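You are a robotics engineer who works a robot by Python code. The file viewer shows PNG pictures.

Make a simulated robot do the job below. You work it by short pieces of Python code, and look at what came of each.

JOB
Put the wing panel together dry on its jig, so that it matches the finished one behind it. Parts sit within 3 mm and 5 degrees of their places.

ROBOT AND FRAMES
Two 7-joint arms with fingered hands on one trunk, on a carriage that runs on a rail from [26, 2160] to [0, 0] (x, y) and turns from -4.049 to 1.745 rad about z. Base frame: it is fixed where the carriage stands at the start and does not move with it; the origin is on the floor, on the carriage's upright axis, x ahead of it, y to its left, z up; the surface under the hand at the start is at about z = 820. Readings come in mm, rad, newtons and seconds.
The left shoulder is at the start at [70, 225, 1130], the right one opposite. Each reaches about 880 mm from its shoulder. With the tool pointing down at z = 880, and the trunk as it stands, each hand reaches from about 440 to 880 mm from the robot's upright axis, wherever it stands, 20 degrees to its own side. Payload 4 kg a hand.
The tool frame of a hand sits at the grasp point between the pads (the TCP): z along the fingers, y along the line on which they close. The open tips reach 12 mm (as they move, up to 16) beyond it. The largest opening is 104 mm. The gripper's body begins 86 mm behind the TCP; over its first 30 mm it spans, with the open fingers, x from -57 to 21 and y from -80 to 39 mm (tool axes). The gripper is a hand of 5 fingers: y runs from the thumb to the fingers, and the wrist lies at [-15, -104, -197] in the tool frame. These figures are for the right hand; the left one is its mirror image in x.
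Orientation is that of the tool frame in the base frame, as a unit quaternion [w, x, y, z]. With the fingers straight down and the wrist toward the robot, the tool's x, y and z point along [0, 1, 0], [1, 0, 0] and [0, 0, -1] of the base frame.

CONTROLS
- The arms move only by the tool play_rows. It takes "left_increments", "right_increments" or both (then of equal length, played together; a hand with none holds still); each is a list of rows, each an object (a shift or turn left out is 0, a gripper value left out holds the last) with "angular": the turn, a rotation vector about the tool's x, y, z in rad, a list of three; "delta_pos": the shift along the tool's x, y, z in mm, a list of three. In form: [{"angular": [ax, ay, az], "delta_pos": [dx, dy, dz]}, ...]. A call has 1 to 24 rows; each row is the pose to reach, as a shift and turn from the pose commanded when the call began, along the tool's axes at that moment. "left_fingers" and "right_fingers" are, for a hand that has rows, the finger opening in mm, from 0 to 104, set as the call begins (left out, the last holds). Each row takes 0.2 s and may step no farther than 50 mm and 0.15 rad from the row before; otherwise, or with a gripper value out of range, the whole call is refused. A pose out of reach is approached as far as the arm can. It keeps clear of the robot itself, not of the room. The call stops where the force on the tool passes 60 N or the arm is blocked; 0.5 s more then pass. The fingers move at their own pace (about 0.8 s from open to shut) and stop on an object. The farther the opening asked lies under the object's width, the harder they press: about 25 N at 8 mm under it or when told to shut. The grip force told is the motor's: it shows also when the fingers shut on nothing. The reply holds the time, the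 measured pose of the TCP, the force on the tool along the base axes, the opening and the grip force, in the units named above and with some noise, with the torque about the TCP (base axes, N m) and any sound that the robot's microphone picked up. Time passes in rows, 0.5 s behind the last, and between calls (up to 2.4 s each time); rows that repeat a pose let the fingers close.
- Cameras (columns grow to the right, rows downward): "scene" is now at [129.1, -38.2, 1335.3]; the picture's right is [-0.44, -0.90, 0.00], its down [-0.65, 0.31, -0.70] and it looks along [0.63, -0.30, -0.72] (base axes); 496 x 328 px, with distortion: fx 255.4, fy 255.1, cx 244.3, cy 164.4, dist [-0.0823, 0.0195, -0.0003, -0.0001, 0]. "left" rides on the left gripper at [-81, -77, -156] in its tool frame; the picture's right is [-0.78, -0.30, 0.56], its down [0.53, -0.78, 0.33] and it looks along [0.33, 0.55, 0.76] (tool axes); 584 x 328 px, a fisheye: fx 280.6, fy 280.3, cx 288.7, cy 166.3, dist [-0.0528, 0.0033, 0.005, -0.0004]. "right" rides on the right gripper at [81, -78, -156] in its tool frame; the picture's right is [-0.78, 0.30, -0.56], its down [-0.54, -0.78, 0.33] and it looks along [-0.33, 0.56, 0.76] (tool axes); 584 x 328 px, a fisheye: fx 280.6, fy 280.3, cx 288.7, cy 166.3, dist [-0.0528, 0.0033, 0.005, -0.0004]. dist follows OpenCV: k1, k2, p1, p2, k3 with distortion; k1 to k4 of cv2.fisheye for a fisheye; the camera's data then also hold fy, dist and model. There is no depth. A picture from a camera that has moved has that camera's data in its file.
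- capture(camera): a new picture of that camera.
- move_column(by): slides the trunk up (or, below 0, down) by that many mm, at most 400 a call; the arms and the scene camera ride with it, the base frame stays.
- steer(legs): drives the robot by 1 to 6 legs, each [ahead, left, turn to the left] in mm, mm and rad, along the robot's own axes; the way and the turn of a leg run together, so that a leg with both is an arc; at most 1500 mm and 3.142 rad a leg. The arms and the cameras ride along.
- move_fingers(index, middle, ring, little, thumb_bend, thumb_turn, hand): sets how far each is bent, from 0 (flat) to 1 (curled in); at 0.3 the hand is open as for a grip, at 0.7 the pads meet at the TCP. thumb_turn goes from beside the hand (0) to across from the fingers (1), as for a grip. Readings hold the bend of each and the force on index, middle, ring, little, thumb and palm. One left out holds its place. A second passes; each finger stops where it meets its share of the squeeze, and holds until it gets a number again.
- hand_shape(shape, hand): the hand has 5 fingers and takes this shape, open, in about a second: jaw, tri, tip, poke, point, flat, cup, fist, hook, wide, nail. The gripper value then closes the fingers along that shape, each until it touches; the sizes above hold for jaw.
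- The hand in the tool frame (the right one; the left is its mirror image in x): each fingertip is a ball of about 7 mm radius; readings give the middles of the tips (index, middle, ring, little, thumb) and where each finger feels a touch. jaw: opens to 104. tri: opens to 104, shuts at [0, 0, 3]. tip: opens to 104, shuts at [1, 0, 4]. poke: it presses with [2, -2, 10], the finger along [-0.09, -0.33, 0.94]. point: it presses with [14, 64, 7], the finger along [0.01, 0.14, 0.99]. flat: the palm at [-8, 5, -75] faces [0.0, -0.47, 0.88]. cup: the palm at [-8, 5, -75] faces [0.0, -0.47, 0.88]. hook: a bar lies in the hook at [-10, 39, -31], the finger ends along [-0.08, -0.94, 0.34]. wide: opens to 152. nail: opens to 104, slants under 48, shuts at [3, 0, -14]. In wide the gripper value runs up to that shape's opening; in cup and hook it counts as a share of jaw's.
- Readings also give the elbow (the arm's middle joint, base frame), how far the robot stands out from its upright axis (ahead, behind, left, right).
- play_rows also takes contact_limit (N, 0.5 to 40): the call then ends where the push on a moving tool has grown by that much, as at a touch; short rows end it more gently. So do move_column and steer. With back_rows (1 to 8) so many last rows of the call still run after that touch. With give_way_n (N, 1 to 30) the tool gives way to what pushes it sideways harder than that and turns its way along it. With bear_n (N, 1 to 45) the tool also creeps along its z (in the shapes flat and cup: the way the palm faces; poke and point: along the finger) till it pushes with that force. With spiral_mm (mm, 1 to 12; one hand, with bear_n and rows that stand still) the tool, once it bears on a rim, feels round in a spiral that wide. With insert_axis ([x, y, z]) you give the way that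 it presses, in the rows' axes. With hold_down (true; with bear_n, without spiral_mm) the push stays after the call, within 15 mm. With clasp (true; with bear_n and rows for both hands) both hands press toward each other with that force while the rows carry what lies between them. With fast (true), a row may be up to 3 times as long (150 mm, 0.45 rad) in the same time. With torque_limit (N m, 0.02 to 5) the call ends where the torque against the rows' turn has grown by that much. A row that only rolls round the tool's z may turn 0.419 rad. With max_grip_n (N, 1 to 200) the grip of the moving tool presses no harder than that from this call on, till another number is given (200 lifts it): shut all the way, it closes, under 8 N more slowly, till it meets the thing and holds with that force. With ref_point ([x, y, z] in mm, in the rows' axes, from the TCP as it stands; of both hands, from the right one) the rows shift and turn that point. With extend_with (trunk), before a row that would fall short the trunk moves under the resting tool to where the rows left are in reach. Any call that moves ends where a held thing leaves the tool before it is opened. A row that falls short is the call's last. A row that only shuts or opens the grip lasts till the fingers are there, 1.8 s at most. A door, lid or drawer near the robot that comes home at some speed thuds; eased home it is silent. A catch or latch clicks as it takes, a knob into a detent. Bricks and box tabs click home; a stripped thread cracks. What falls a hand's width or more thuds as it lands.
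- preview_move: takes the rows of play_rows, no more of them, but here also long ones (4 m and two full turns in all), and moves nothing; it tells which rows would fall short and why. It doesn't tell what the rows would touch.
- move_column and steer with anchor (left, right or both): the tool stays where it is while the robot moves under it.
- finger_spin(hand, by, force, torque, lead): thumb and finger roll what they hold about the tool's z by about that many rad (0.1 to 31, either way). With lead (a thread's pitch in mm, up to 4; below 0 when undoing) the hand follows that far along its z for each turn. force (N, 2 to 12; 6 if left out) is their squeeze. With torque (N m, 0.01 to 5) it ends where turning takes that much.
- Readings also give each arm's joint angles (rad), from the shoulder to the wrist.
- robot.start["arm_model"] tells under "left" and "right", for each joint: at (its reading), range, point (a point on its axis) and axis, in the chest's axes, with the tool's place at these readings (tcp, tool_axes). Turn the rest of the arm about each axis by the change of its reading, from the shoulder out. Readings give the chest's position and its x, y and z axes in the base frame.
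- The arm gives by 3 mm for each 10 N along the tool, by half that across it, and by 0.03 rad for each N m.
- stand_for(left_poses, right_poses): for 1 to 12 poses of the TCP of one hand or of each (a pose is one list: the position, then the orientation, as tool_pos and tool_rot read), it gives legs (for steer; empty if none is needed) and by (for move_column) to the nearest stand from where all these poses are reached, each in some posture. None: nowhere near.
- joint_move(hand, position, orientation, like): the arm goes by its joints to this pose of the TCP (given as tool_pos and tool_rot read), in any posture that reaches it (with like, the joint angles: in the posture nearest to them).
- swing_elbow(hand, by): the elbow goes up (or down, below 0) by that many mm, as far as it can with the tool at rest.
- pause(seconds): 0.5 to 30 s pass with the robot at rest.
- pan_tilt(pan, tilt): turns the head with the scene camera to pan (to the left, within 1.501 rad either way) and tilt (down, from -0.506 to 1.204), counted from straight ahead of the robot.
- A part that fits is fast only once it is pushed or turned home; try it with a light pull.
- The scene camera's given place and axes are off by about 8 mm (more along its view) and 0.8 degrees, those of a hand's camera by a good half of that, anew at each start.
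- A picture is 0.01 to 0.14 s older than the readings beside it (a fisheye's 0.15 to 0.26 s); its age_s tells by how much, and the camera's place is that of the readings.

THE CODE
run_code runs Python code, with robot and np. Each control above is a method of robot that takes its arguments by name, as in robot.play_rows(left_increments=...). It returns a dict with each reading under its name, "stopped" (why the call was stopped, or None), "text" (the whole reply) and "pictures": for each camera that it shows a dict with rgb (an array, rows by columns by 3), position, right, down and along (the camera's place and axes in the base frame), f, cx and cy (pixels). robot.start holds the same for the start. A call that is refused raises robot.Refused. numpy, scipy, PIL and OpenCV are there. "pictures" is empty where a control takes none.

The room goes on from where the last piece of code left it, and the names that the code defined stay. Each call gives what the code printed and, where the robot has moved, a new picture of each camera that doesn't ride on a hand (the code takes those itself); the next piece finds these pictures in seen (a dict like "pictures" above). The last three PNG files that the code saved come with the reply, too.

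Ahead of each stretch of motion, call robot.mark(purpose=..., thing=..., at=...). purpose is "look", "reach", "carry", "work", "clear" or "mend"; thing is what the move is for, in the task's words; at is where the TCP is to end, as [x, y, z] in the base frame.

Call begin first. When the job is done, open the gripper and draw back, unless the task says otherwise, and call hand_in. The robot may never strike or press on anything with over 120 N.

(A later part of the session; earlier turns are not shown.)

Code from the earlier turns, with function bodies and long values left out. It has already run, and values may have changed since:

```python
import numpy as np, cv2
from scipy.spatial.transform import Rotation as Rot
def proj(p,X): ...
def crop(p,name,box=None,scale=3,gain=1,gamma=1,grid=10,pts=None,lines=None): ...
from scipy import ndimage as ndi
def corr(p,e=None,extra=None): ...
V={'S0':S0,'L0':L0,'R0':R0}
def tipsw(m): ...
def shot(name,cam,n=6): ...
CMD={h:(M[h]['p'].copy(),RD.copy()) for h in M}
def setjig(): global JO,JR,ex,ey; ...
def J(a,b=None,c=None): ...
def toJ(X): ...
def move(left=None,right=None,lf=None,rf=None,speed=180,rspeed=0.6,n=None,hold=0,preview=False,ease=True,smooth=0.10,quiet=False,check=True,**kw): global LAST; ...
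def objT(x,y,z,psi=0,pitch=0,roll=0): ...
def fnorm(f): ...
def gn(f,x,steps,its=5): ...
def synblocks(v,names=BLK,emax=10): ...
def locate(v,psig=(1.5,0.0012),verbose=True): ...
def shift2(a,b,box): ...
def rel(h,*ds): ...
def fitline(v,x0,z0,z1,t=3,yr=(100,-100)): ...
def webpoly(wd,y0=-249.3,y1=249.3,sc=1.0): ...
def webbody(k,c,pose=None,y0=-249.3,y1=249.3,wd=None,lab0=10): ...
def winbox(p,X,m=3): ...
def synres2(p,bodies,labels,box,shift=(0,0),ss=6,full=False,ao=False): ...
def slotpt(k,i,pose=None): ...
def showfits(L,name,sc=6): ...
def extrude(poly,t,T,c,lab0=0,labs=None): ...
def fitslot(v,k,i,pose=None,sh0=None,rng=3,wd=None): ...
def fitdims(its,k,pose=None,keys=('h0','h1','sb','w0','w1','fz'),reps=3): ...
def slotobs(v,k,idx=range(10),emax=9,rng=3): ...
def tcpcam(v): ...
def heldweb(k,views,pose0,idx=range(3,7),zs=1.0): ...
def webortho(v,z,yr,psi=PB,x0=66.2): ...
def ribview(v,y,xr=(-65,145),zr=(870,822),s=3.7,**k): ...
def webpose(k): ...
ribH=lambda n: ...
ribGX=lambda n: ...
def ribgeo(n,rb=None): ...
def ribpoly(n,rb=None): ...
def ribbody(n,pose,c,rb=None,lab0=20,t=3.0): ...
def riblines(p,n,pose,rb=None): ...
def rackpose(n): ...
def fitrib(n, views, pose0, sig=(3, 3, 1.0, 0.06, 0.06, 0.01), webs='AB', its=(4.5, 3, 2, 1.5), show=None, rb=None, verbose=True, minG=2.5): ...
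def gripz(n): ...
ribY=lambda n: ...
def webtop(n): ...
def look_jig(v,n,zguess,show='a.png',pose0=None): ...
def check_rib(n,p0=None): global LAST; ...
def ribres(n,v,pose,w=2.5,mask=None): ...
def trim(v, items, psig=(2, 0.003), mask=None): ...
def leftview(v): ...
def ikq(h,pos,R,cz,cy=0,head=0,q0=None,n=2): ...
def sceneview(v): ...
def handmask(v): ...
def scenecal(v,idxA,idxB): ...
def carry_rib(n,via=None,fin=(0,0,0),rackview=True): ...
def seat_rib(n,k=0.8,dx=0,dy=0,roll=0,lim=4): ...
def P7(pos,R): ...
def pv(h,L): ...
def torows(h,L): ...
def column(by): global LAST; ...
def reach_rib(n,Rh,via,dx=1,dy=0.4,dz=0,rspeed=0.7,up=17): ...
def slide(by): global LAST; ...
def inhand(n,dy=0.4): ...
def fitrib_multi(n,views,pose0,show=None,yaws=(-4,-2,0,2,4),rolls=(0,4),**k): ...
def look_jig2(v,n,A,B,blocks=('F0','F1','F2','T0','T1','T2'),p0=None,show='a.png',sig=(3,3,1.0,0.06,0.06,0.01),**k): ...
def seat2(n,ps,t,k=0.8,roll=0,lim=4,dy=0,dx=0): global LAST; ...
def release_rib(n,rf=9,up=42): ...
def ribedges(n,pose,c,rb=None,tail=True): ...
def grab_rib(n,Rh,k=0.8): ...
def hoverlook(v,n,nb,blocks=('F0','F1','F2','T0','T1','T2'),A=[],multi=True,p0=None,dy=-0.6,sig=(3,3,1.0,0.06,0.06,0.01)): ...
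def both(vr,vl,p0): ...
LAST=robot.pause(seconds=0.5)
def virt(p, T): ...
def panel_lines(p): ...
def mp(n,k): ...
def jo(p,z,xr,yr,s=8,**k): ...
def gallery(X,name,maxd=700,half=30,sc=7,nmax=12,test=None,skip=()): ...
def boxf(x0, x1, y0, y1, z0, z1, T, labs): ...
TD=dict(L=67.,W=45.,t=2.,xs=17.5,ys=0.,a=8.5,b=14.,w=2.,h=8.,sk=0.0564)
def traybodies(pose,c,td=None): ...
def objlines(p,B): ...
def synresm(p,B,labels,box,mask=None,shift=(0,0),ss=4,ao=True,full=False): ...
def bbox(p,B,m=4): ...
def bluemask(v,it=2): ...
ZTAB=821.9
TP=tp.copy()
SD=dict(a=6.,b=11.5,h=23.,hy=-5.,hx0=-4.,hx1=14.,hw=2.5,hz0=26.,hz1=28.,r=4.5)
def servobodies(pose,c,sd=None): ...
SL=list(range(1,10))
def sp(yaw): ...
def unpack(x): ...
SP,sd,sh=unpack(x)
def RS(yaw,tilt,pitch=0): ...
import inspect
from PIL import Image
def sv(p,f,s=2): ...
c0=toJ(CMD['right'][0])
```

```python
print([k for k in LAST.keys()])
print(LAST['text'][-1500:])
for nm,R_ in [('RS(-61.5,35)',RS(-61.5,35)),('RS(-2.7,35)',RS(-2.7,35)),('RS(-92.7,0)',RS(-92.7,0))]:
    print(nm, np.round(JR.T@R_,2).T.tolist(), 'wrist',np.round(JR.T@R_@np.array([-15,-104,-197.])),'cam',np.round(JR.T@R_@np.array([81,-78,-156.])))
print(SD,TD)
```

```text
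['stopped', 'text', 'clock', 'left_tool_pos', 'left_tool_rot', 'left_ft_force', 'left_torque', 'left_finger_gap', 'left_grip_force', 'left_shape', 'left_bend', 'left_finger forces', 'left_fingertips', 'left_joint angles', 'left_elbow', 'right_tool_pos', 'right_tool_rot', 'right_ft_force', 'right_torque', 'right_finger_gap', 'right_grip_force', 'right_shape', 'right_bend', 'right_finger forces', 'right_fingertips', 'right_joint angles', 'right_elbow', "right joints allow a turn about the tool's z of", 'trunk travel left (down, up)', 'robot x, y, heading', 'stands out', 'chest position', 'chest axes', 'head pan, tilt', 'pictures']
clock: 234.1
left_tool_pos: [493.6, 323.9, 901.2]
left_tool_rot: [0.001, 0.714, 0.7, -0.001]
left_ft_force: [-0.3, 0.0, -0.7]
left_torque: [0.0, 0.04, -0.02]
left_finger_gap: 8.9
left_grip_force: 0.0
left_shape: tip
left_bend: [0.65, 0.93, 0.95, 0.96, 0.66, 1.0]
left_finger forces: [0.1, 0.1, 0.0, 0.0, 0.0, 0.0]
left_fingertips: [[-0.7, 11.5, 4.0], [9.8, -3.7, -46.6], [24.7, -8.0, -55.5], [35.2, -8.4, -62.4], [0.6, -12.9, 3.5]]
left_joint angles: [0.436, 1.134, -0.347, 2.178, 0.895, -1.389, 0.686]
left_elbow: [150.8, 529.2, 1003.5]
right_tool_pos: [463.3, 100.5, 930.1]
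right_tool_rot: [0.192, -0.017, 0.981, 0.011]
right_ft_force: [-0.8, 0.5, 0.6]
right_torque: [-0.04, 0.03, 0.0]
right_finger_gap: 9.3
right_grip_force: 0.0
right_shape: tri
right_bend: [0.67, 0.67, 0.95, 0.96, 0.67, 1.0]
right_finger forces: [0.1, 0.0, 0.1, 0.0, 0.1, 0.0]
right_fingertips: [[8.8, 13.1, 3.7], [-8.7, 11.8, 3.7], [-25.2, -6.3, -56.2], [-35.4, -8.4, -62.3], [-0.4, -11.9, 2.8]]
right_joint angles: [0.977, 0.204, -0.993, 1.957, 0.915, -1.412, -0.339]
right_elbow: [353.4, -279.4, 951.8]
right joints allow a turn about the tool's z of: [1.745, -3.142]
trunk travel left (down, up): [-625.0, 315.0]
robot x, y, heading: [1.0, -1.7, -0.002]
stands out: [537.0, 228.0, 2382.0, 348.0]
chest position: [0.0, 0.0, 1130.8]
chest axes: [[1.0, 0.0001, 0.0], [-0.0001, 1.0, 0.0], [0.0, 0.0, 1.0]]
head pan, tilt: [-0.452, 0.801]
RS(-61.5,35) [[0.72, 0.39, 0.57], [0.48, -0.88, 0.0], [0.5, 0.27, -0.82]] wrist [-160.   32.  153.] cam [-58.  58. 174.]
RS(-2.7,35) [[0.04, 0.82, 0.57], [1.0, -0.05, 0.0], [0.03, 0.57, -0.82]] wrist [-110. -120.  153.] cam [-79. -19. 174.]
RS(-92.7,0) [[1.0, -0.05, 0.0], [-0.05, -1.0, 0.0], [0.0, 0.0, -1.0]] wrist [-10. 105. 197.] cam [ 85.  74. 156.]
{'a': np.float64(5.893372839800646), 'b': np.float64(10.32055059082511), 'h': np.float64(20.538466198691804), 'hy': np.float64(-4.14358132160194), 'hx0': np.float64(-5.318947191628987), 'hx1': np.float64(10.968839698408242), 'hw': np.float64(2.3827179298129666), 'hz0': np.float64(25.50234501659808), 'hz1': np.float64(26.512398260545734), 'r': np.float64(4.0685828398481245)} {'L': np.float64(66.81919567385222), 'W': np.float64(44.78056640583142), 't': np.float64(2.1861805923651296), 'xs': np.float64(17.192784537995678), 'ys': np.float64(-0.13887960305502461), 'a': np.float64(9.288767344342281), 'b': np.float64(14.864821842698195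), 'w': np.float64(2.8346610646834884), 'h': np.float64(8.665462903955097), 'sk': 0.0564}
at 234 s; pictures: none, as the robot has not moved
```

```python
Rg=RS(-61.5,35)
ball=J(SP[0],SP[1],ZTAB+17)
tcp_g=ball-Rg[:,2]*3.6
print(np.round(toJ(tcp_g),1))
hov=tcp_g+[0,0,36]
path=[(J(120,0,960),RS(30,5)),(J(255,-200,945),RS(-30,24)),(hov+JR@np.array([-22,6,14.]),Rg),(hov,Rg)]
print(pv('right',path))
print(pv('right',path+[(tcp_g,Rg)]))
```

```text
[ 406.9 -327.8  841.8]
every row is in reach
right fingertips at the last pose, as now bent (base frame): [[855.0, -414.0, 880.0], [842.0, -420.0, 869.0], [791.0, -426.0, 909.0], [780.0, -431.0, 908.0], [837.0, -396.0, 875.0]]
every row is in reach
right fingertips at the last pose, as now bent (base frame): [[855.0, -414.0, 844.0], [842.0, -420.0, 833.0], [791.0, -426.0, 873.0], [780.0, -431.0, 872.0], [837.0, -397.0, 839.0]]
at 234 s; pictures: scene
```

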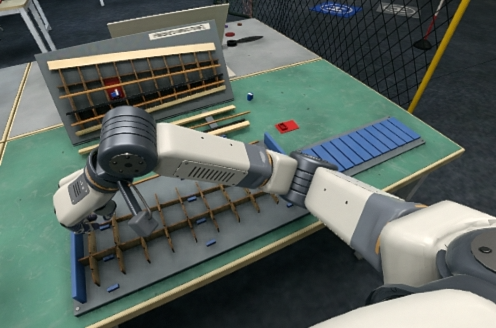

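```python
robot.mark(purpose='reach',thing='servo',at=tcp_g.tolist())
r=robot.hand_shape(shape='tip',hand='right'); print(r['stopped'],r['right_finger_gap'],r['right_fingertips'])
move(right=path,rf=34,speed=220,rspeed=0.7,hold=2)
print(LAST['right_joint angles'],LAST['right_elbow'],LAST['right_fingertips'])
shot('sv_R0','right',6); shot('sv_S0','scene',6)
sv(V['sv_R0'],'a.png'); sv(V['sv_S0'],'b.png')
```

```text
None 96.9 [[0.0, 57.3, 1.6], [-9.7, -3.7, -44.5], [-25.2, -6.3, -56.2], [-35.4, -8.4, -62.3], [-0.4, -58.0, 1.7]]
right J [ 406.78 -327.84  879.  ] err [-0.09 -0.06  1.15] [ 0.12  0.03 -0.  ] F [-0.3  0.1  0.5] T [0.01 0.01 0.02] gap 34.2 grip 0.1 ff [0.1, 0.0, 0.0, 0.0, 0.1, 0.0]
[1.098, 0.342, -0.291, 0.658, 0.101, -0.923, 1.283] [364.1, -333.7, 999.5] [[-0.2, 24.1, 4.1], [-9.7, -3.6, -47.8], [-24.9, -7.5, -55.5], [-36.2, -8.2, -61.1], [-0.6, -25.6, 3.5]]
at 241 s; pictures: scene, a.png, b.png
```

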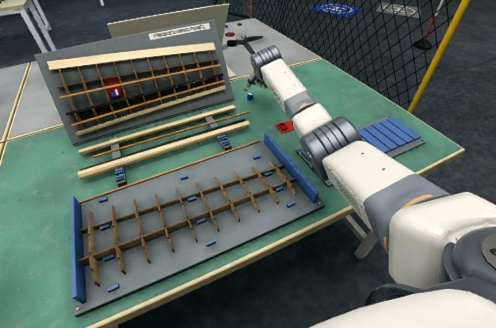

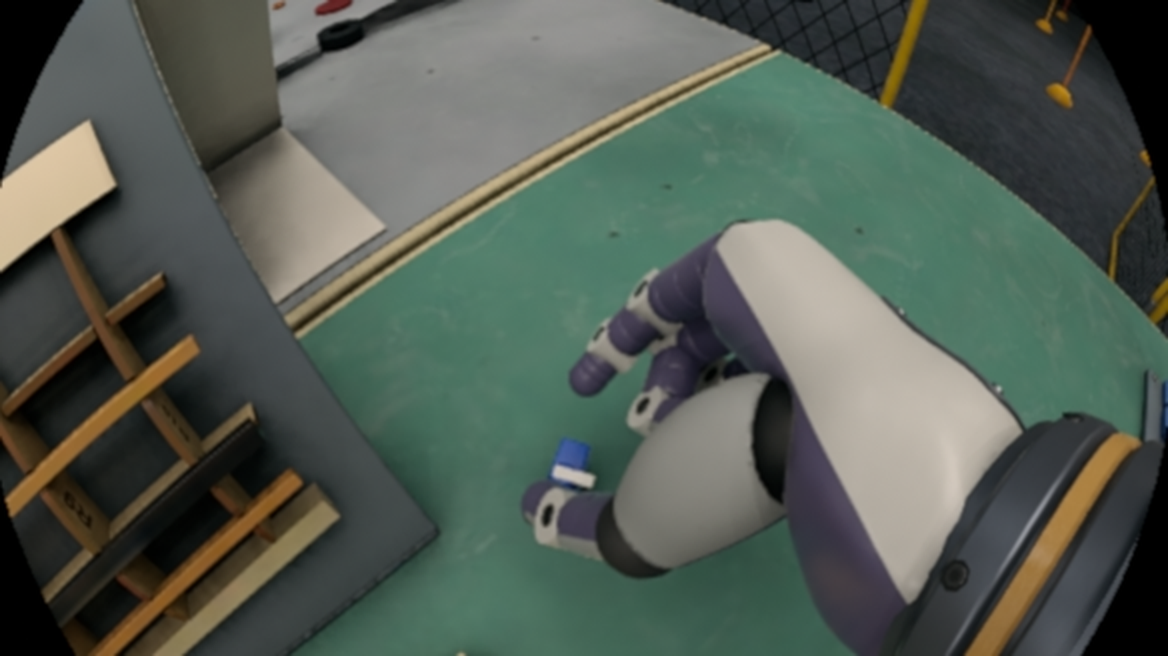

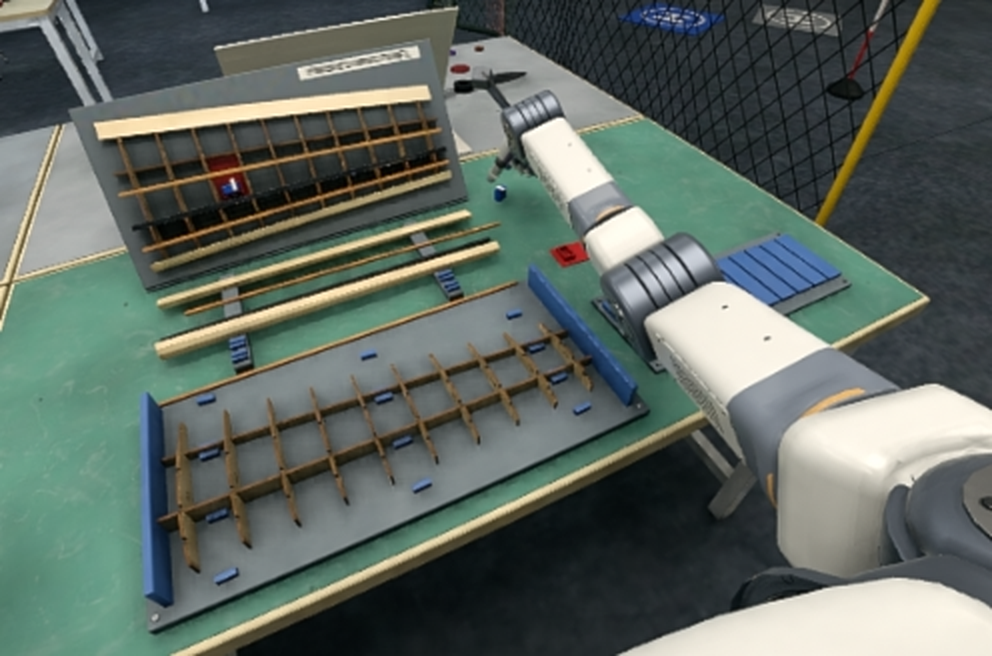

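```python
p=corr(V['sv_R0']);B=servobodies(SP,None);bx=bbox(p,B,12);print(bx)
tw=tipsw('right',LAST) if False else None
I1=crop(p,None,bx,14,gamma=0.7,lines=objlines(p,B));I2=crop(p,None,bx,14,gamma=0.7)
O_=Image.new('RGB',(I1.size[0]*2,I1.size[1]));O_.paste(I1,(0,0));O_.paste(I2,(I1.size[0],0));O_.save('a.png')
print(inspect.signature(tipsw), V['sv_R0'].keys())
```

```text
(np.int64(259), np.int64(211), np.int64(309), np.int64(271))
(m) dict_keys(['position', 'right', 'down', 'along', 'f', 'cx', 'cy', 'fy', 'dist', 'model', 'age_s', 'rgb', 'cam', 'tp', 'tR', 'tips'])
at 241 s; pictures: a.png
```

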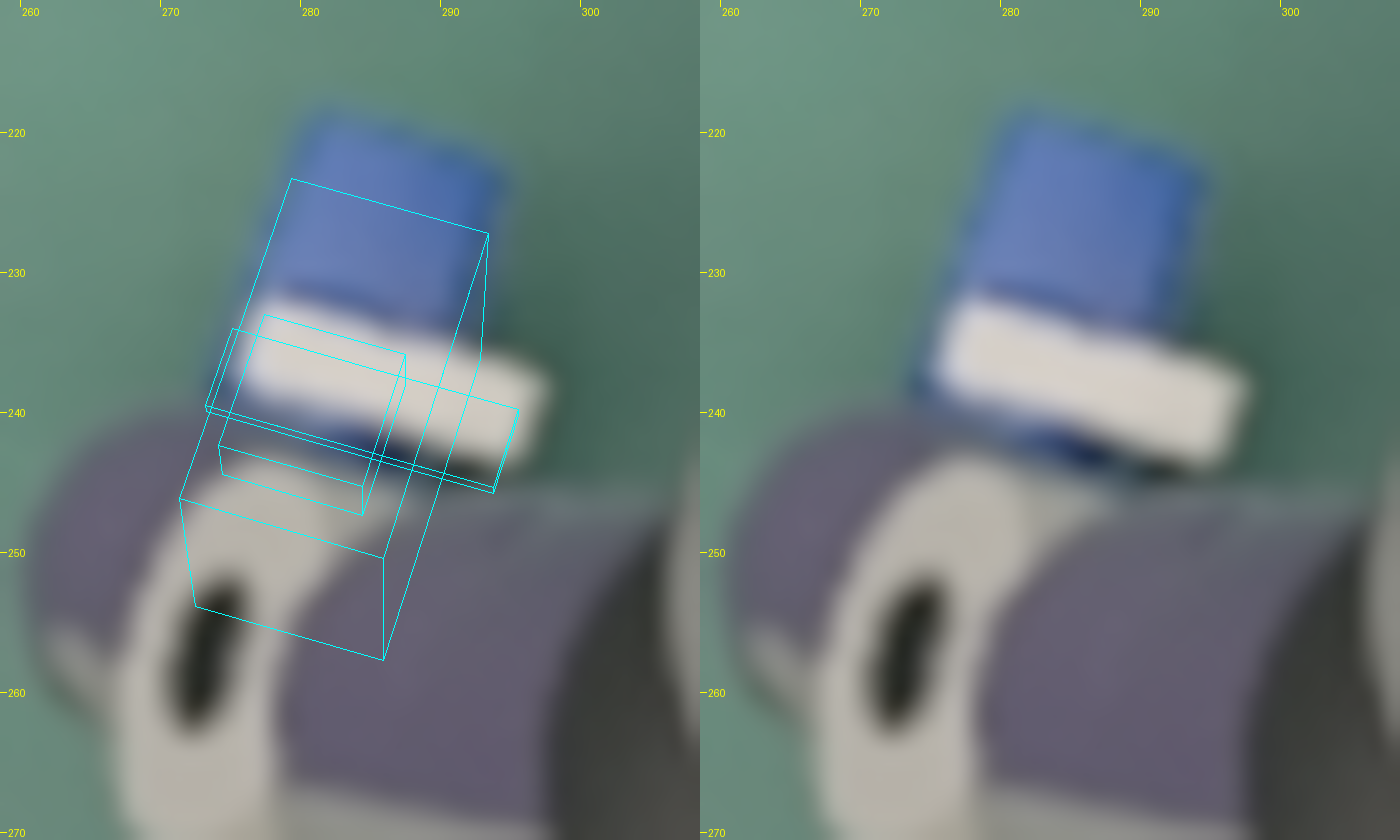

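```python
def polymask(v,pts):
    H,W=V[v]['rgb'].shape[:2];m=np.zeros((H,W),np.uint8);cv2.fillPoly(m,[np.round(np.array(pts)).astype(np.int32)],1);return m>0
mk=polymask('sv_R0',[(255,238),(272,238),(280,241),(289,244),(312,244),(312,280),(255,280)])
def fitobj(views,masks,bodies,labels,pose0,free,steps,its=6,m=6,tweak=None):
    ps=[corr(V[v]) if isinstance(v,str) else v for v in views]
    bxs=[bbox(p,bodies(pose0,p['position']),m) for p in ps]
    def mkpose(x):
        q=np.array(pose0,float);q[free]=x;return q
    def f(x): return np.concatenate([synresm(p,bodies(mkpose(x),p['position']),labels,b,mk_).ravel() for p,b,mk_ in zip(ps,bxs,masks)])
    x=gn(f,np.array(pose0,float)[free],steps,its)
    x=x[0] if isinstance(x,tuple) else x
    return mkpose(x),float(np.sqrt(np.mean(f(x)**2))),ps,bxs
p0=SP.copy();p0[:2]+=2.5*np.array([0.477,-0.879])
SP1,e,ps,bxs=fitobj(['sv_R0'],[mk],servobodies,SL,p0,[0,1,3],[0.3,0.3,0.02])
print(SP1,np.degrees(SP1[3]),e)
p=ps[0];bx=bbox(p,servobodies(SP1,None),12)
crop(p,'a.png',bx,14,gamma=0.7,lines=objlines(p,servobodies(SP1,None)))
# check fingertip balls projection
m_=V['sv_R0'];print(m_['tips'])
for t in (m_['tips'][0],m_['tips'][4]): print(proj(p,t))
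```

```text
[ 409.3  -328.92  822.93   -2.63    0.      0.  ] -150.7445191967606 5.406061299458521
[[ -0.2  24.1   4.1]
 [ -9.7  -3.6 -47.8]
 [-24.9  -7.5 -55.5]
 [-36.2  -8.2 -61.1]
 [ -0.6 -25.6   3.5]]
[363.66 496.86]
[372.8  489.66]
at 241 s; pictures: a.png
```

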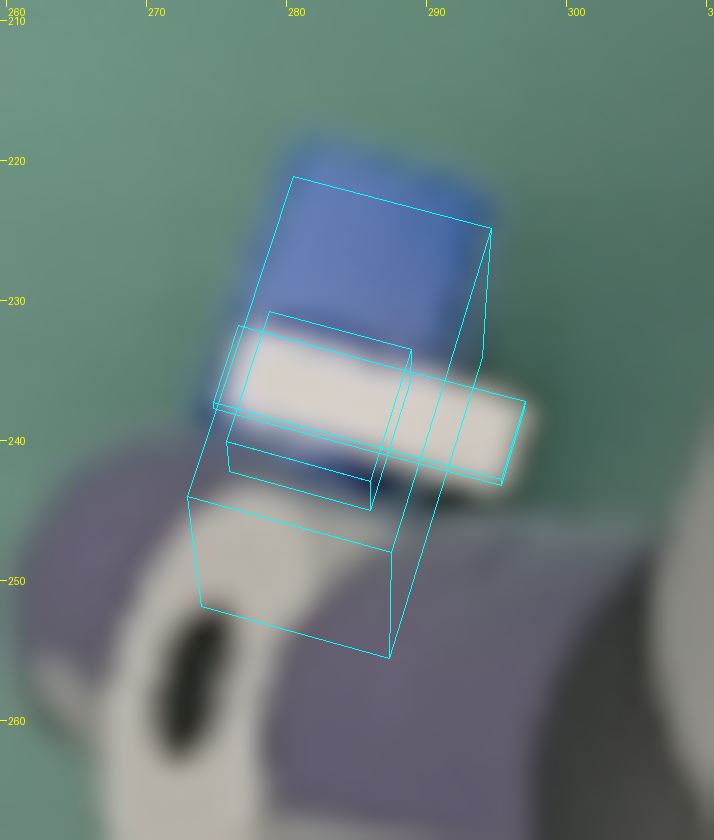

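```python
SD.update(a=6.0,b=11.5,h=21.0,hy=-5.0,hx0=-4.5,hx1=11.8)
SP1,e,ps,bxs=fitobj(['sv_R0'],[mk],servobodies,SL,SP1,[0,1,3],[0.3,0.3,0.02]);print(SP1,np.degrees(SP1[3]),e)
Rg=RS(np.degrees(SP1[3])+90,35)
ball=J(SP1[0],SP1[1],ZTAB+17.0)
tcp_g=ball-Rg[:,2]*3.7+np.array([0,0,-0.5])
robot.mark(purpose='reach',thing='servo',at=tcp_g.tolist())
move(right=[(tcp_g+[0,0,18],Rg),(tcp_g,Rg)],speed=60,hold=1,contact_limit=4)
shot('sv_R1','right',6)
p=corr(V['sv_R1']);B=servobodies(SP1,None);bx=bbox(p,B,30)
crop(p,'a.png',bx,8,gamma=0.7,lines=objlines(p,B))
```

```text
[ 410.16 -329.29  822.93   -2.64    0.      0.  ] -151.54326559231166 4.593092026965665
right J [ 407.59 -328.92  842.1 ] err [-0.7   1.37  0.67] [ 0.01 -0.11  0.11] F [0.5 0.3 0.2] T [ 0.01  0.   -0.02] gap 34.2 grip 0.1 ff [0.0, 0.0, 0.0, 0.1, 0.0, 0.0]
at 243 s; pictures: scene, a.png
```

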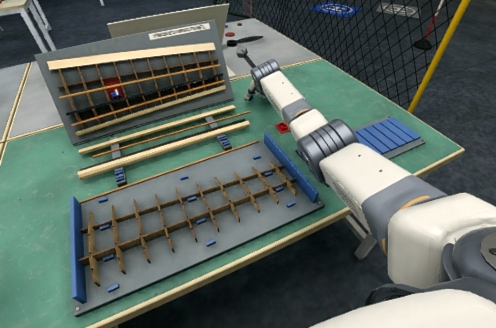

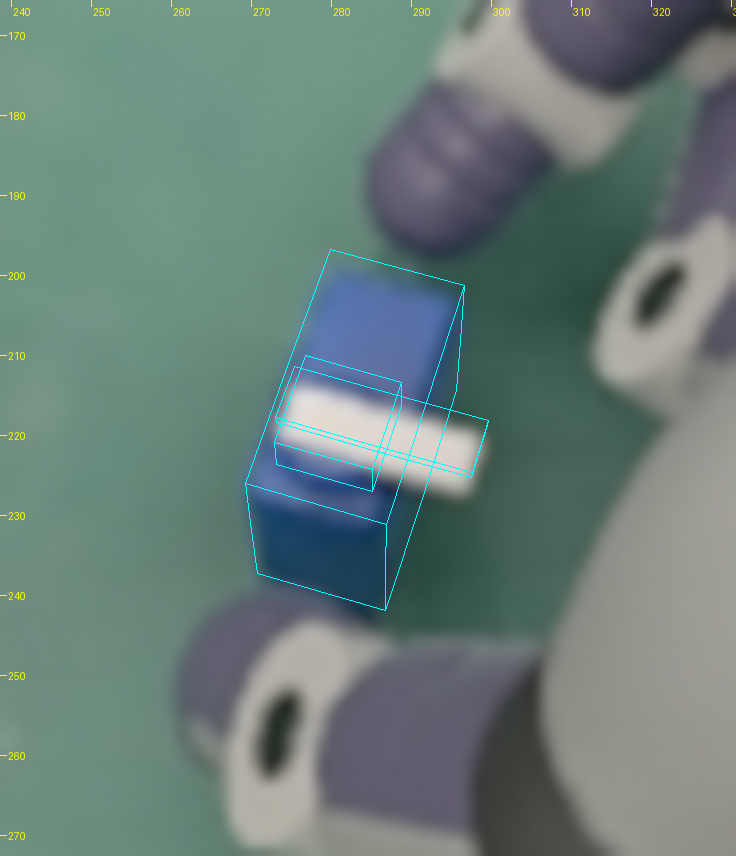

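```python
mk1=polymask('sv_R1',[(255,238),(272,238),(283,241),(289,244),(312,244),(312,280),(255,280)])|polymask('sv_R1',[(280,170),(280,194),(290,199.5),(298,199),(312,190),(312,170)])|polymask('sv_R1',[(303,240),(312,215),(312,190),(330,190),(330,280),(303,280)])
def fitservo(views,masks,pose0,free,steps,dk=(),its=6):
    ps=[corr(V[v]) if isinstance(v,str) else v for v in views]
    bxs=[bbox(p,servobodies(pose0,None),6) for p in ps]
    def un(x):
        q=np.array(pose0,float);q[free]=x[:len(free)];s=dict(SD);s.update(dict(zip(dk,x[len(free):])));return q,s
    def f(x):
        q,s=un(x);return np.concatenate([synresm(p,servobodies(q,None,s),SL,b,m_).ravel() for p,b,m_ in zip(ps,bxs,masks)])
    x=gn(f,np.r_[np.array(pose0,float)[free],[SD[k] for k in dk]],list(steps)+[0.3]*len(dk),its)
    x=x[0] if isinstance(x,tuple) else x
    q,s=un(x);return q,s,float(np.sqrt(np.mean(f(x)**2))),ps
q,s,e,ps=fitservo(['sv_R1'],[mk1],SP1,[0,1,3],[0.3,0.3,0.02],dk=('a','b','hy','hx0','hx1','hw','h'))
print(q,np.degrees(q[3]),{k:round(float(v),2) for k,v in s.items()},e)
p=ps[0];B=servobodies(q,None,s);bx=bbox(p,B,30)
crop(p,'a.png',bx,8,gamma=0.7,lines=objlines(p,B))
for t in (V['sv_R1']['tips'][0],V['sv_R1']['tips'][4]):
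    X=V['sv_R1']['tp']+V['sv_R1']['tR']@t;O,Ro=objT(*q);print(proj(p,X),np.round(Ro.T@(X-O),1))
q2,s2,e,ps=fitservo(['sv_R0','sv_R1'],[mk,mk1],q,[0,1,2,3],[0.3,0.3,0.3,0.02],dk=('a','b','hy','hx0','hx1','hw','h'))
print(q2,np.degrees(q2[3]),{k:round(float(v),2) for k,v in s2.items()},e)
```

```text
[ 410.17 -328.61  822.93   -2.66    0.      0.  ] -152.50864352590037 {'a': 5.34, 'b': 11.18, 'h': 19.74, 'hy': -5.63, 'hx0': -3.64, 'hx1': 11.84, 'hw': 2.2, 'hz0': 25.5, 'hz1': 26.51, 'r': 4.07} 6.867599763495464
[292.4  189.55] [-0.2 23.1 15.7]
[271.75 252.74] [  1.4 -26.5  15.9]
[ 410.69 -329.28  819.57   -2.67    0.      0.  ] -152.91918008480573 {'a': 5.27, 'b': 11.2, 'h': 21.26, 'hy': -4.93, 'hx0': -3.93, 'hx1': 11.89, 'hw': 2.51, 'hz0': 25.5, 'hz1': 26.51, 'r': 4.07} 7.588313426851174
at 243 s; pictures: a.png
```

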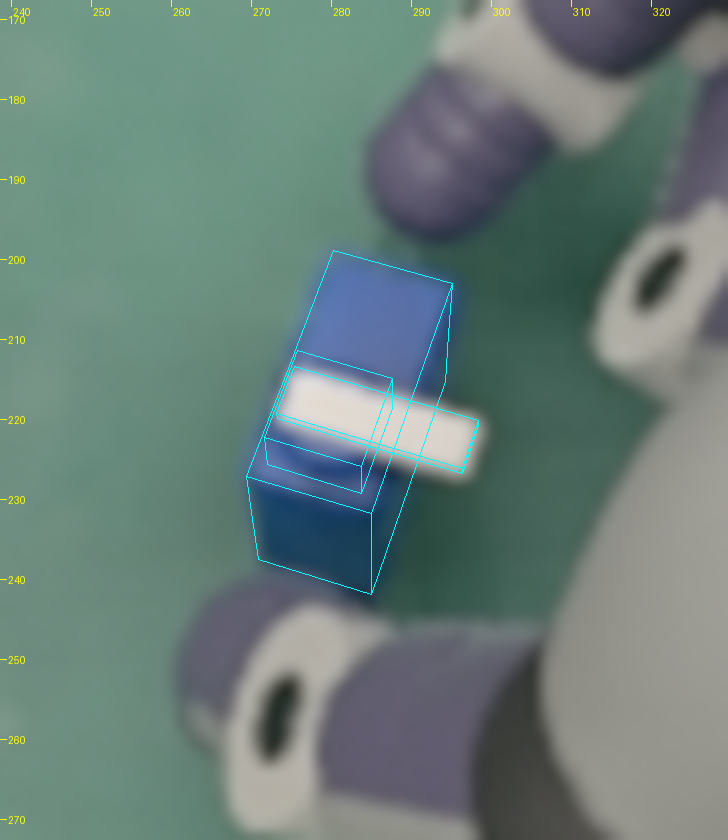

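```python
SD.update(a=5.6,b=11.25,h=20.5,hy=-5.4,hx0=-3.8,hx1=11.85,hw=2.3)
move(right=rel('right',(0.3,-0.6,0)),rf=10,n=4,max_grip_n=6)
print(LAST['right_fingertips'])
```

```text
right J [ 408.92 -330.81  842.1 ] err [0.32 0.09 0.67] [ 0.15  0.03 -0.07] F [-0.1  0.9 -0.4] T [-0.02 -0.02  0.03] gap 18.0 grip 6.2 ff [5.7, 0.0, 0.1, 0.1, 5.7, 0.1]
[[0.1, 17.3, 4.4], [-8.9, -3.2, -58.0], [-25.0, -5.9, -64.8], [-35.5, -6.0, -70.2], [0.1, -16.2, 2.3]]
at 244 s; pictures: scene
```

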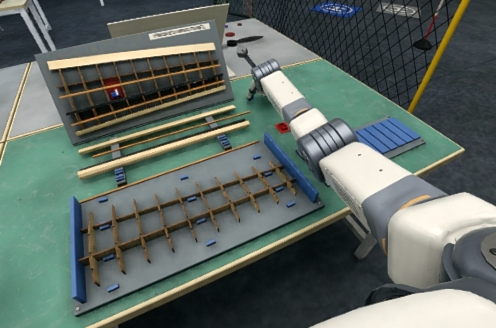

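```python
shot('sv_R2','right',8)
p=corr(V['sv_R2']);q0=SP1.copy();q0[2]=ZTAB
B=servobodies(q0,None);bx=bbox(p,B,30)
I1=crop(p,None,bx,8,gamma=0.7,lines=objlines(p,B));I2=crop(p,None,bx,8,gamma=0.7)
O_=Image.new('RGB',(I1.size[0]*2,I1.size[1]));O_.paste(I1,(0,0));O_.paste(I2,(I1.size[0],0));O_.save('a.png')
```

```text
at 244 s; pictures: a.png
```

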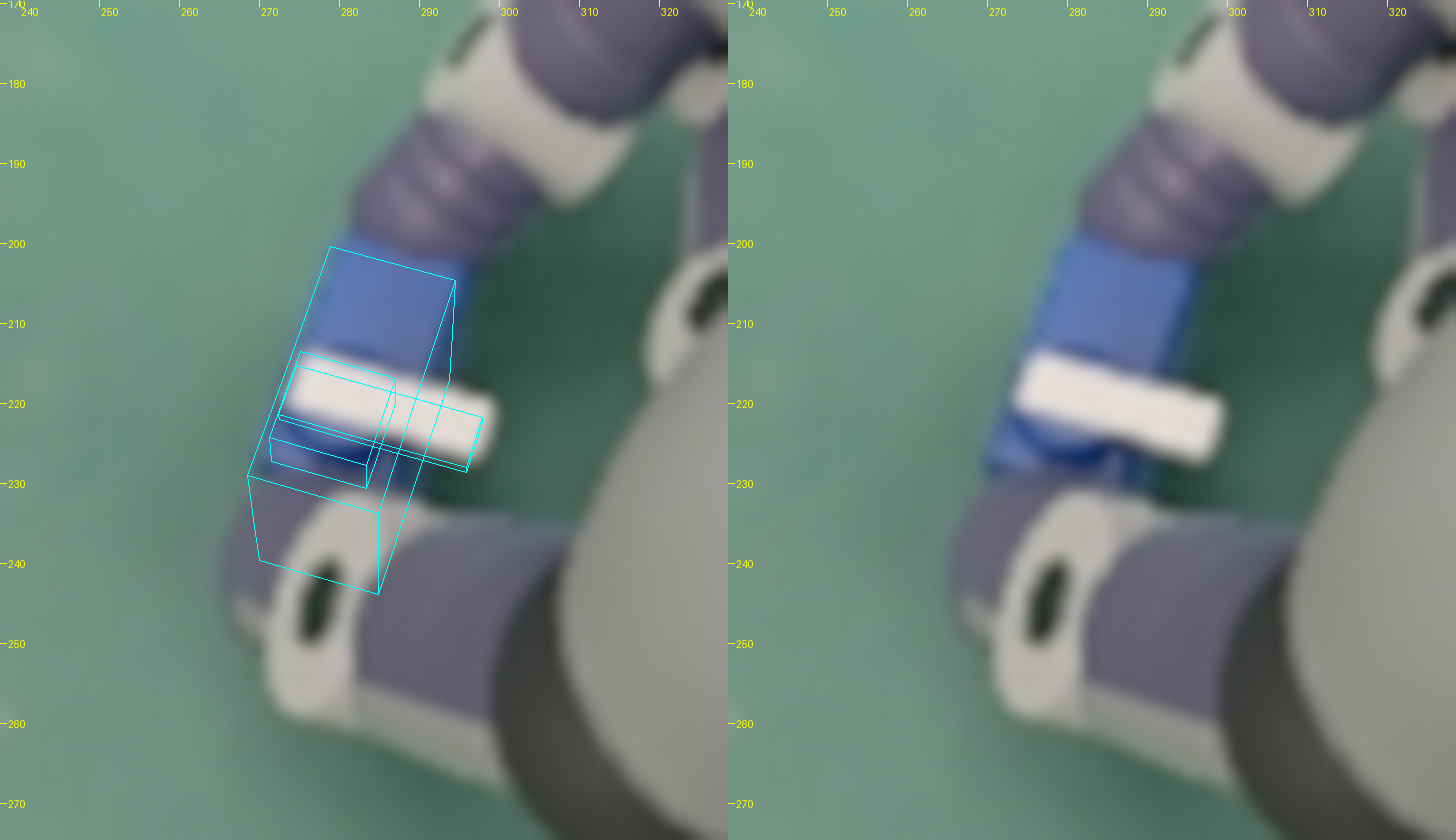

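```python
mk2=polymask('sv_R2',[(255,232),(270,229),(276,227.5),(284,229),(292,231),(312,232),(312,280),(255,280)])|polymask('sv_R2',[(278,170),(278,198),(284,201),(292,203),(298,203),(312,190),(312,170)])|polymask('sv_R2',[(303,240),(312,215),(312,190),(330,190),(330,280),(303,280)])
q,s,e,ps=fitservo(['sv_R2'],[mk2],q0+np.array([0.5,-1.5,0,0,0,0]),[0,1,3],[0.3,0.3,0.02])
print(q,np.degrees(q[3]),e)
p=ps[0];B=servobodies(q,None);bx=bbox(p,B,20)
crop(p,'a.png',bx,8,gamma=0.7,lines=objlines(p,B))
O,Ro=objT(*q)
for t in (V['sv_R2']['tips'][0],V['sv_R2']['tips'][4]):
    X=V['sv_R2']['tp']+V['sv_R2']['tR']@t;print(np.round(Ro.T@(X-O),1))
SPh=q.copy()
SVin=(V['sv_R2']['tR'].T@(O-V['sv_R2']['tp']),V['sv_R2']['tR'].T@Ro);print(SVin)
def handfor(inh,pose):
    O,Ro=objT(*pose);Rt=Ro@inh[1].T;return (O-Rt@inh[0],Rt)
Ot,Rt_=objT(*TP);sock=toJ(Ot+Rt_@np.array([TD['xs'],TD['ys'],0]));print(sock)
SK=np.array([sock[0],sock[1],ZTAB+2.2,TP[3],0,0])
def up(p,dz): q=np.array(p,float);q[2]+=dz;return q
pth=[handfor(SVin,up(SPh,22)),handfor(SVin,[340,-345,ZTAB+48,(SPh[3]*0.65+SK[3]*0.35),0,0]),handfor(SVin,up(SK,42)),handfor(SVin,up(SK,22))]
print([np.round(toJ(a),1) for a,b in pth]);print(pv('right',pth+[handfor(SVin,SK)]))
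```

```text
[ 410.5  -330.67  821.9    -2.64    0.      0.  ] -151.2961742883968 6.644460379649543
[-1.1 16.7 16.6]
[ -0.  -16.8  18.4]
(array([-10.41,   0.69,  17.37]), array([[-0.82,  0.01,  0.57],
       [ 0.01,  1.  , -0.  ],
       [-0.57,  0.  , -0.82]]))
[ 213.02 -344.67  821.89]
[array([ 408.9, -330.8,  864.1]), array([ 338.6, -345.7,  890.1]), array([ 212.3, -346.1,  886.3]), array([ 212.3, -346.1,  866.3])]
every row is in reach
right fingertips at the last pose, as now bent (base frame): [[663.0, -423.0, 841.0], [641.0, -463.0, 887.0], [637.0, -481.0, 883.0], [636.0, -493.0, 881.0], [631.0, -421.0, 842.0]]
at 244 s; pictures: scene, a.png
```

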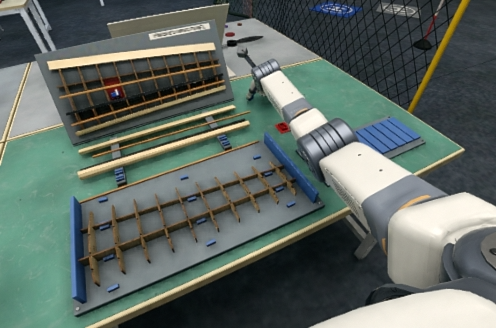

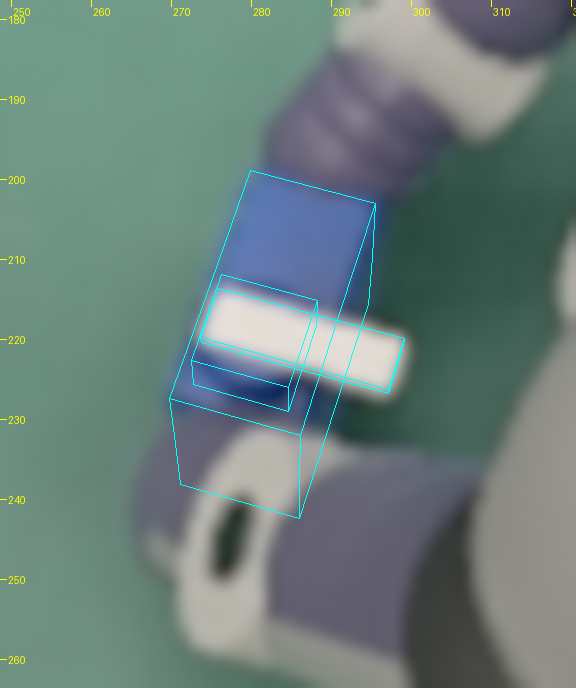

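```python
robot.mark(purpose='carry',thing='servo',at=handfor(SVin,SK)[0].tolist())
move(right=pth,speed=140,rspeed=0.6,hold=2)
print(LAST['right_joint angles'],LAST['right_elbow'],LAST['right_fingertips'])
shot('sv_R3','right',8); shot('sv_S3','scene',8)
p=corr(V['sv_R3'])
def heldpose(v,inh):
    O=V[v]['tp']+V[v]['tR']@inh[0];Ro=V[v]['tR']@inh[1];return O,Ro
def topose(O,Ro):
    e=Rot.from_matrix(JR.T@Ro).as_euler('ZXY');return np.r_[toJ(O),e[0],e[1],e[2]]
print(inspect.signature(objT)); q=topose(*heldpose('sv_R3',SVin));print(q, np.abs(objT(*q)[1]-heldpose('sv_R3',SVin)[1]).max())
B=servobodies(q,None);Bt=traybodies(TP,p['position']);bx=bbox(p,B+Bt,14)
I1=crop(p,None,bx,6,gamma=0.7,lines=objlines(p,B)+objlines(p,Bt));I2=crop(p,None,bx,6,gamma=0.7)
O_=Image.new('RGB',(I1.size[0]*2,I1.size[1]));O_.paste(I1,(0,0));O_.paste(I2,(I1.size[0],0));O_.save('a.png')
ps=corr(V['sv_S3']);crop(ps,'b.png',bbox(ps,Bt+B,14),12,gamma=0.7,lines=objlines(ps,B)+objlines(ps,Bt))
```

```text
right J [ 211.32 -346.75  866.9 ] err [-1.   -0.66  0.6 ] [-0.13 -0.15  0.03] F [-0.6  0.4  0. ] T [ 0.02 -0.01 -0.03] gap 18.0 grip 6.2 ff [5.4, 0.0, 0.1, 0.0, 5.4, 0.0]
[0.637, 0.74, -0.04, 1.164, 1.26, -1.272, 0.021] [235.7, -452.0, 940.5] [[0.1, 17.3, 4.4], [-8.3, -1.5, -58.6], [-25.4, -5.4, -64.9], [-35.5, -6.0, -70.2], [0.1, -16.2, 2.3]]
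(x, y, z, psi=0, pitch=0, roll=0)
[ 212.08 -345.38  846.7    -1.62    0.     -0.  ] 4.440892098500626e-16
at 247 s; pictures: scene, a.png, b.png
```

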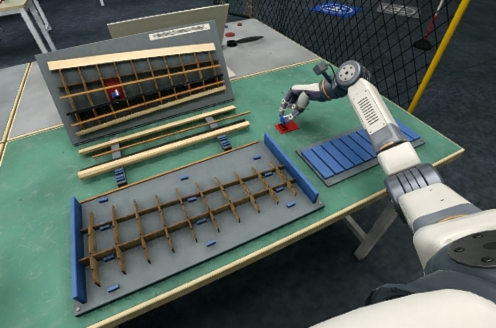

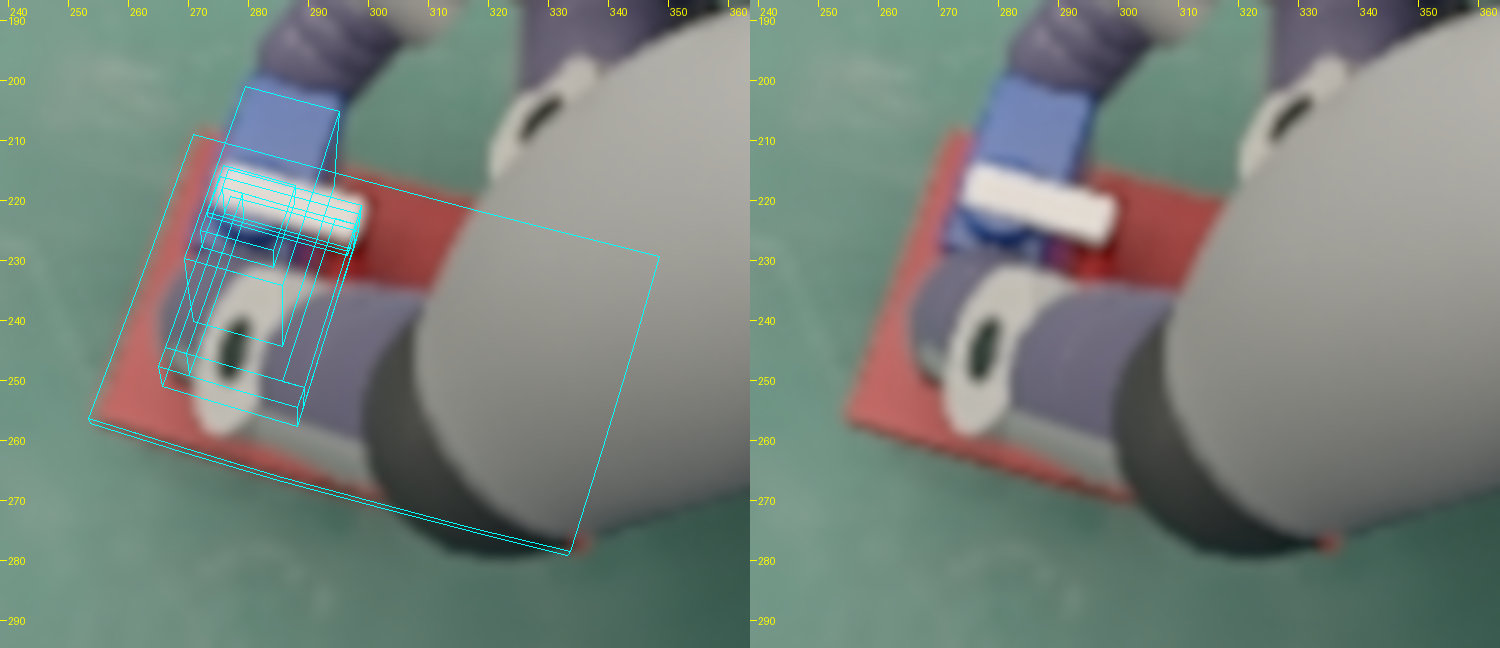

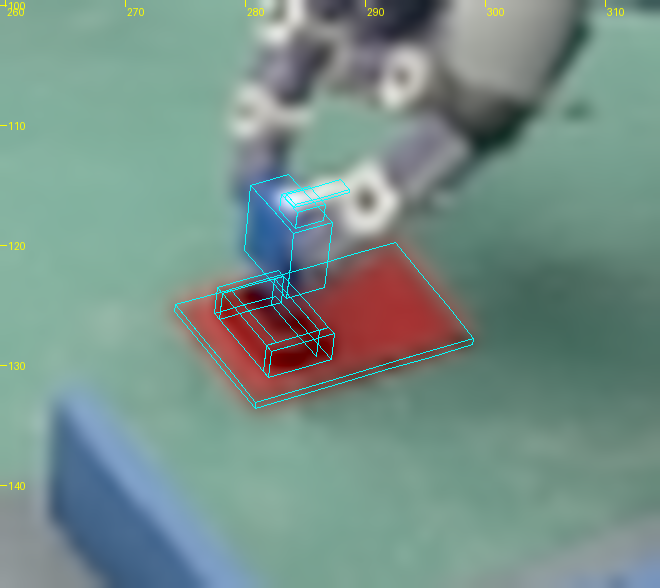

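```python
def camT(p): return np.asarray(p['position'],float),np.array([p['right'],p['down'],p['along']],float).T
c2,R2c=camT(corr(V['sv_R2']));O,Ro=objT(*SPh);SVcam=(R2c.T@(O-c2),R2c.T@Ro)
def incam(v,T_):
    c,Rc=camT(corr(V[v]));return topose(c+Rc@T_[0],Rc@T_[1])
def redgreen_mask(v,dil=2):
    I=np.asarray(V[v]['rgb'],np.float32);R_,G_,B_=I[...,0],I[...,1],I[...,2]
    s_=I.sum(-1)+1e-6
    red=(R_/s_>0.46)&(B_<=G_*1.25+3)
    green=(G_/s_>0.385)&(G_>B_*1.08)
    near=ndi.binary_dilation(red,iterations=3)&ndi.binary_dilation(green,iterations=3)&(B_<=G_*1.05+1)
    ok=red|green|near
    return ndi.binary_dilation(~ok,iterations=dil)
m3=redgreen_mask('sv_R3',2)
qs=incam('sv_R3',SVcam);print('servo',qs,np.degrees(qs[3:]))
def plateonly(pose,c): return traybodies(pose,c)[:1]
msock=polymask('sv_R3',[(272,212),(303,220),(296,258),(262,250)])
TP1,e,ps,bxs=fitobj(['sv_R3'],[m3|msock],plateonly,[1,2],TP,[0,1,3],[0.3,0.3,0.01],m=5)
print(TP1,np.degrees(TP1[3]),e)
Ot,Rt_=objT(*TP1);sock=toJ(Ot+Rt_@np.array([TD['xs'],TD['ys'],0]));print('socket',sock,'diff',sock[:2]-qs[:2],np.degrees(TP1[3]-qs[3]))
p=ps[0];B=servobodies(qs,None);Bt=traybodies(TP1,p['position']);bx=bbox(p,B+Bt,14)
pm=dict(p);pm['rgb']=np.where((m3|msock)[...,None],np.asarray(p['rgb'])*0.35,p['rgb'])
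I1=crop(p,None,bx,6,gamma=0.7,lines=objlines(p,B)+objlines(p,Bt[:1]));I2=crop(pm,None,bx,6,gamma=0.7)
O_=Image.new('RGB',(I1.size[0]*2,I1.size[1]));O_.paste(I1,(0,0));O_.paste(I2,(I1.size[0],0));O_.save('a.png')
```

```text
servo [ 213.46 -345.33  847.39   -1.62    0.     -0.  ] [-92.59   0.17  -0.11]
[ 213.36 -328.81  821.89   -1.58    0.      0.  ] -90.68655956103936 4.182624885966843
socket [ 213.01 -346.    821.89] diff [-0.45 -0.66] 1.9007827806493196
at 247 s; pictures: a.png
```

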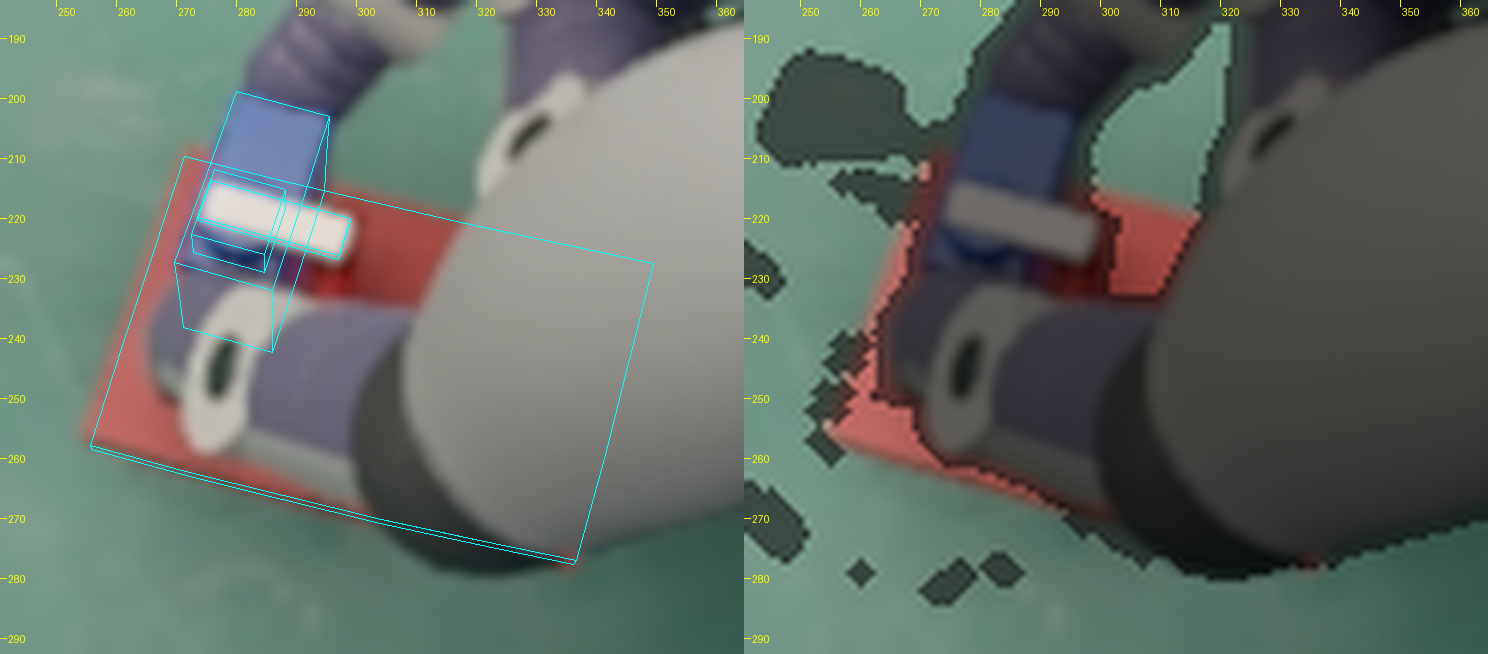

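```python
m3=polymask('sv_R3',[(263,236),(266,229),(269,226),(275,205),(277,190),(302,190),(298,211),(301,219),(303,231),(308,232),(314,218),(316,190),(370,190),(370,285),(305,285),(298,268),(290,264.5),(278,261),(272,260),(268,253),(263,249)])
TP1,e,ps,bxs=fitobj(['sv_R3'],[m3],plateonly,[1,2],TP,[0,1,3],[0.3,0.3,0.01],m=5)
print(TP1,np.degrees(TP1[3]),e)
Ot,Rt_=objT(*TP1);sock=toJ(Ot+Rt_@np.array([TD['xs'],TD['ys'],0]));print('socket',sock,'diff',sock[:2]-qs[:2],np.degrees(TP1[3]-qs[3]))
p=ps[0];B=servobodies(qs,None);Bt=traybodies(TP1,p['position']);bx=bbox(p,B+Bt,14)
r_,syn=synresm(p,Bt[:1],[1,2],bxs[0],m3,full=True)
I1=crop(p,None,bx,6,gamma=0.7,lines=objlines(p,B)+objlines(p,Bt[:1]))
I2=Image.fromarray(np.clip(128+3*r_.reshape(syn.shape),0,255).astype('uint8')).resize((syn.shape[1]*6,syn.shape[0]*6),Image.NEAREST)
O_=Image.new('RGB',(I1.size[0]*2,I1.size[1]));O_.paste(I1,(0,0));O_.paste(I2,(I1.size[0],0));O_.save('a.png')
```

```text
[ 214.07 -328.63  821.89   -1.61    0.      0.  ] -92.1956322782421 4.042669527254353
socket [ 213.27 -345.81  821.89] diff [-0.19 -0.47] 0.39171006344658965
at 247 s; pictures: a.png
```

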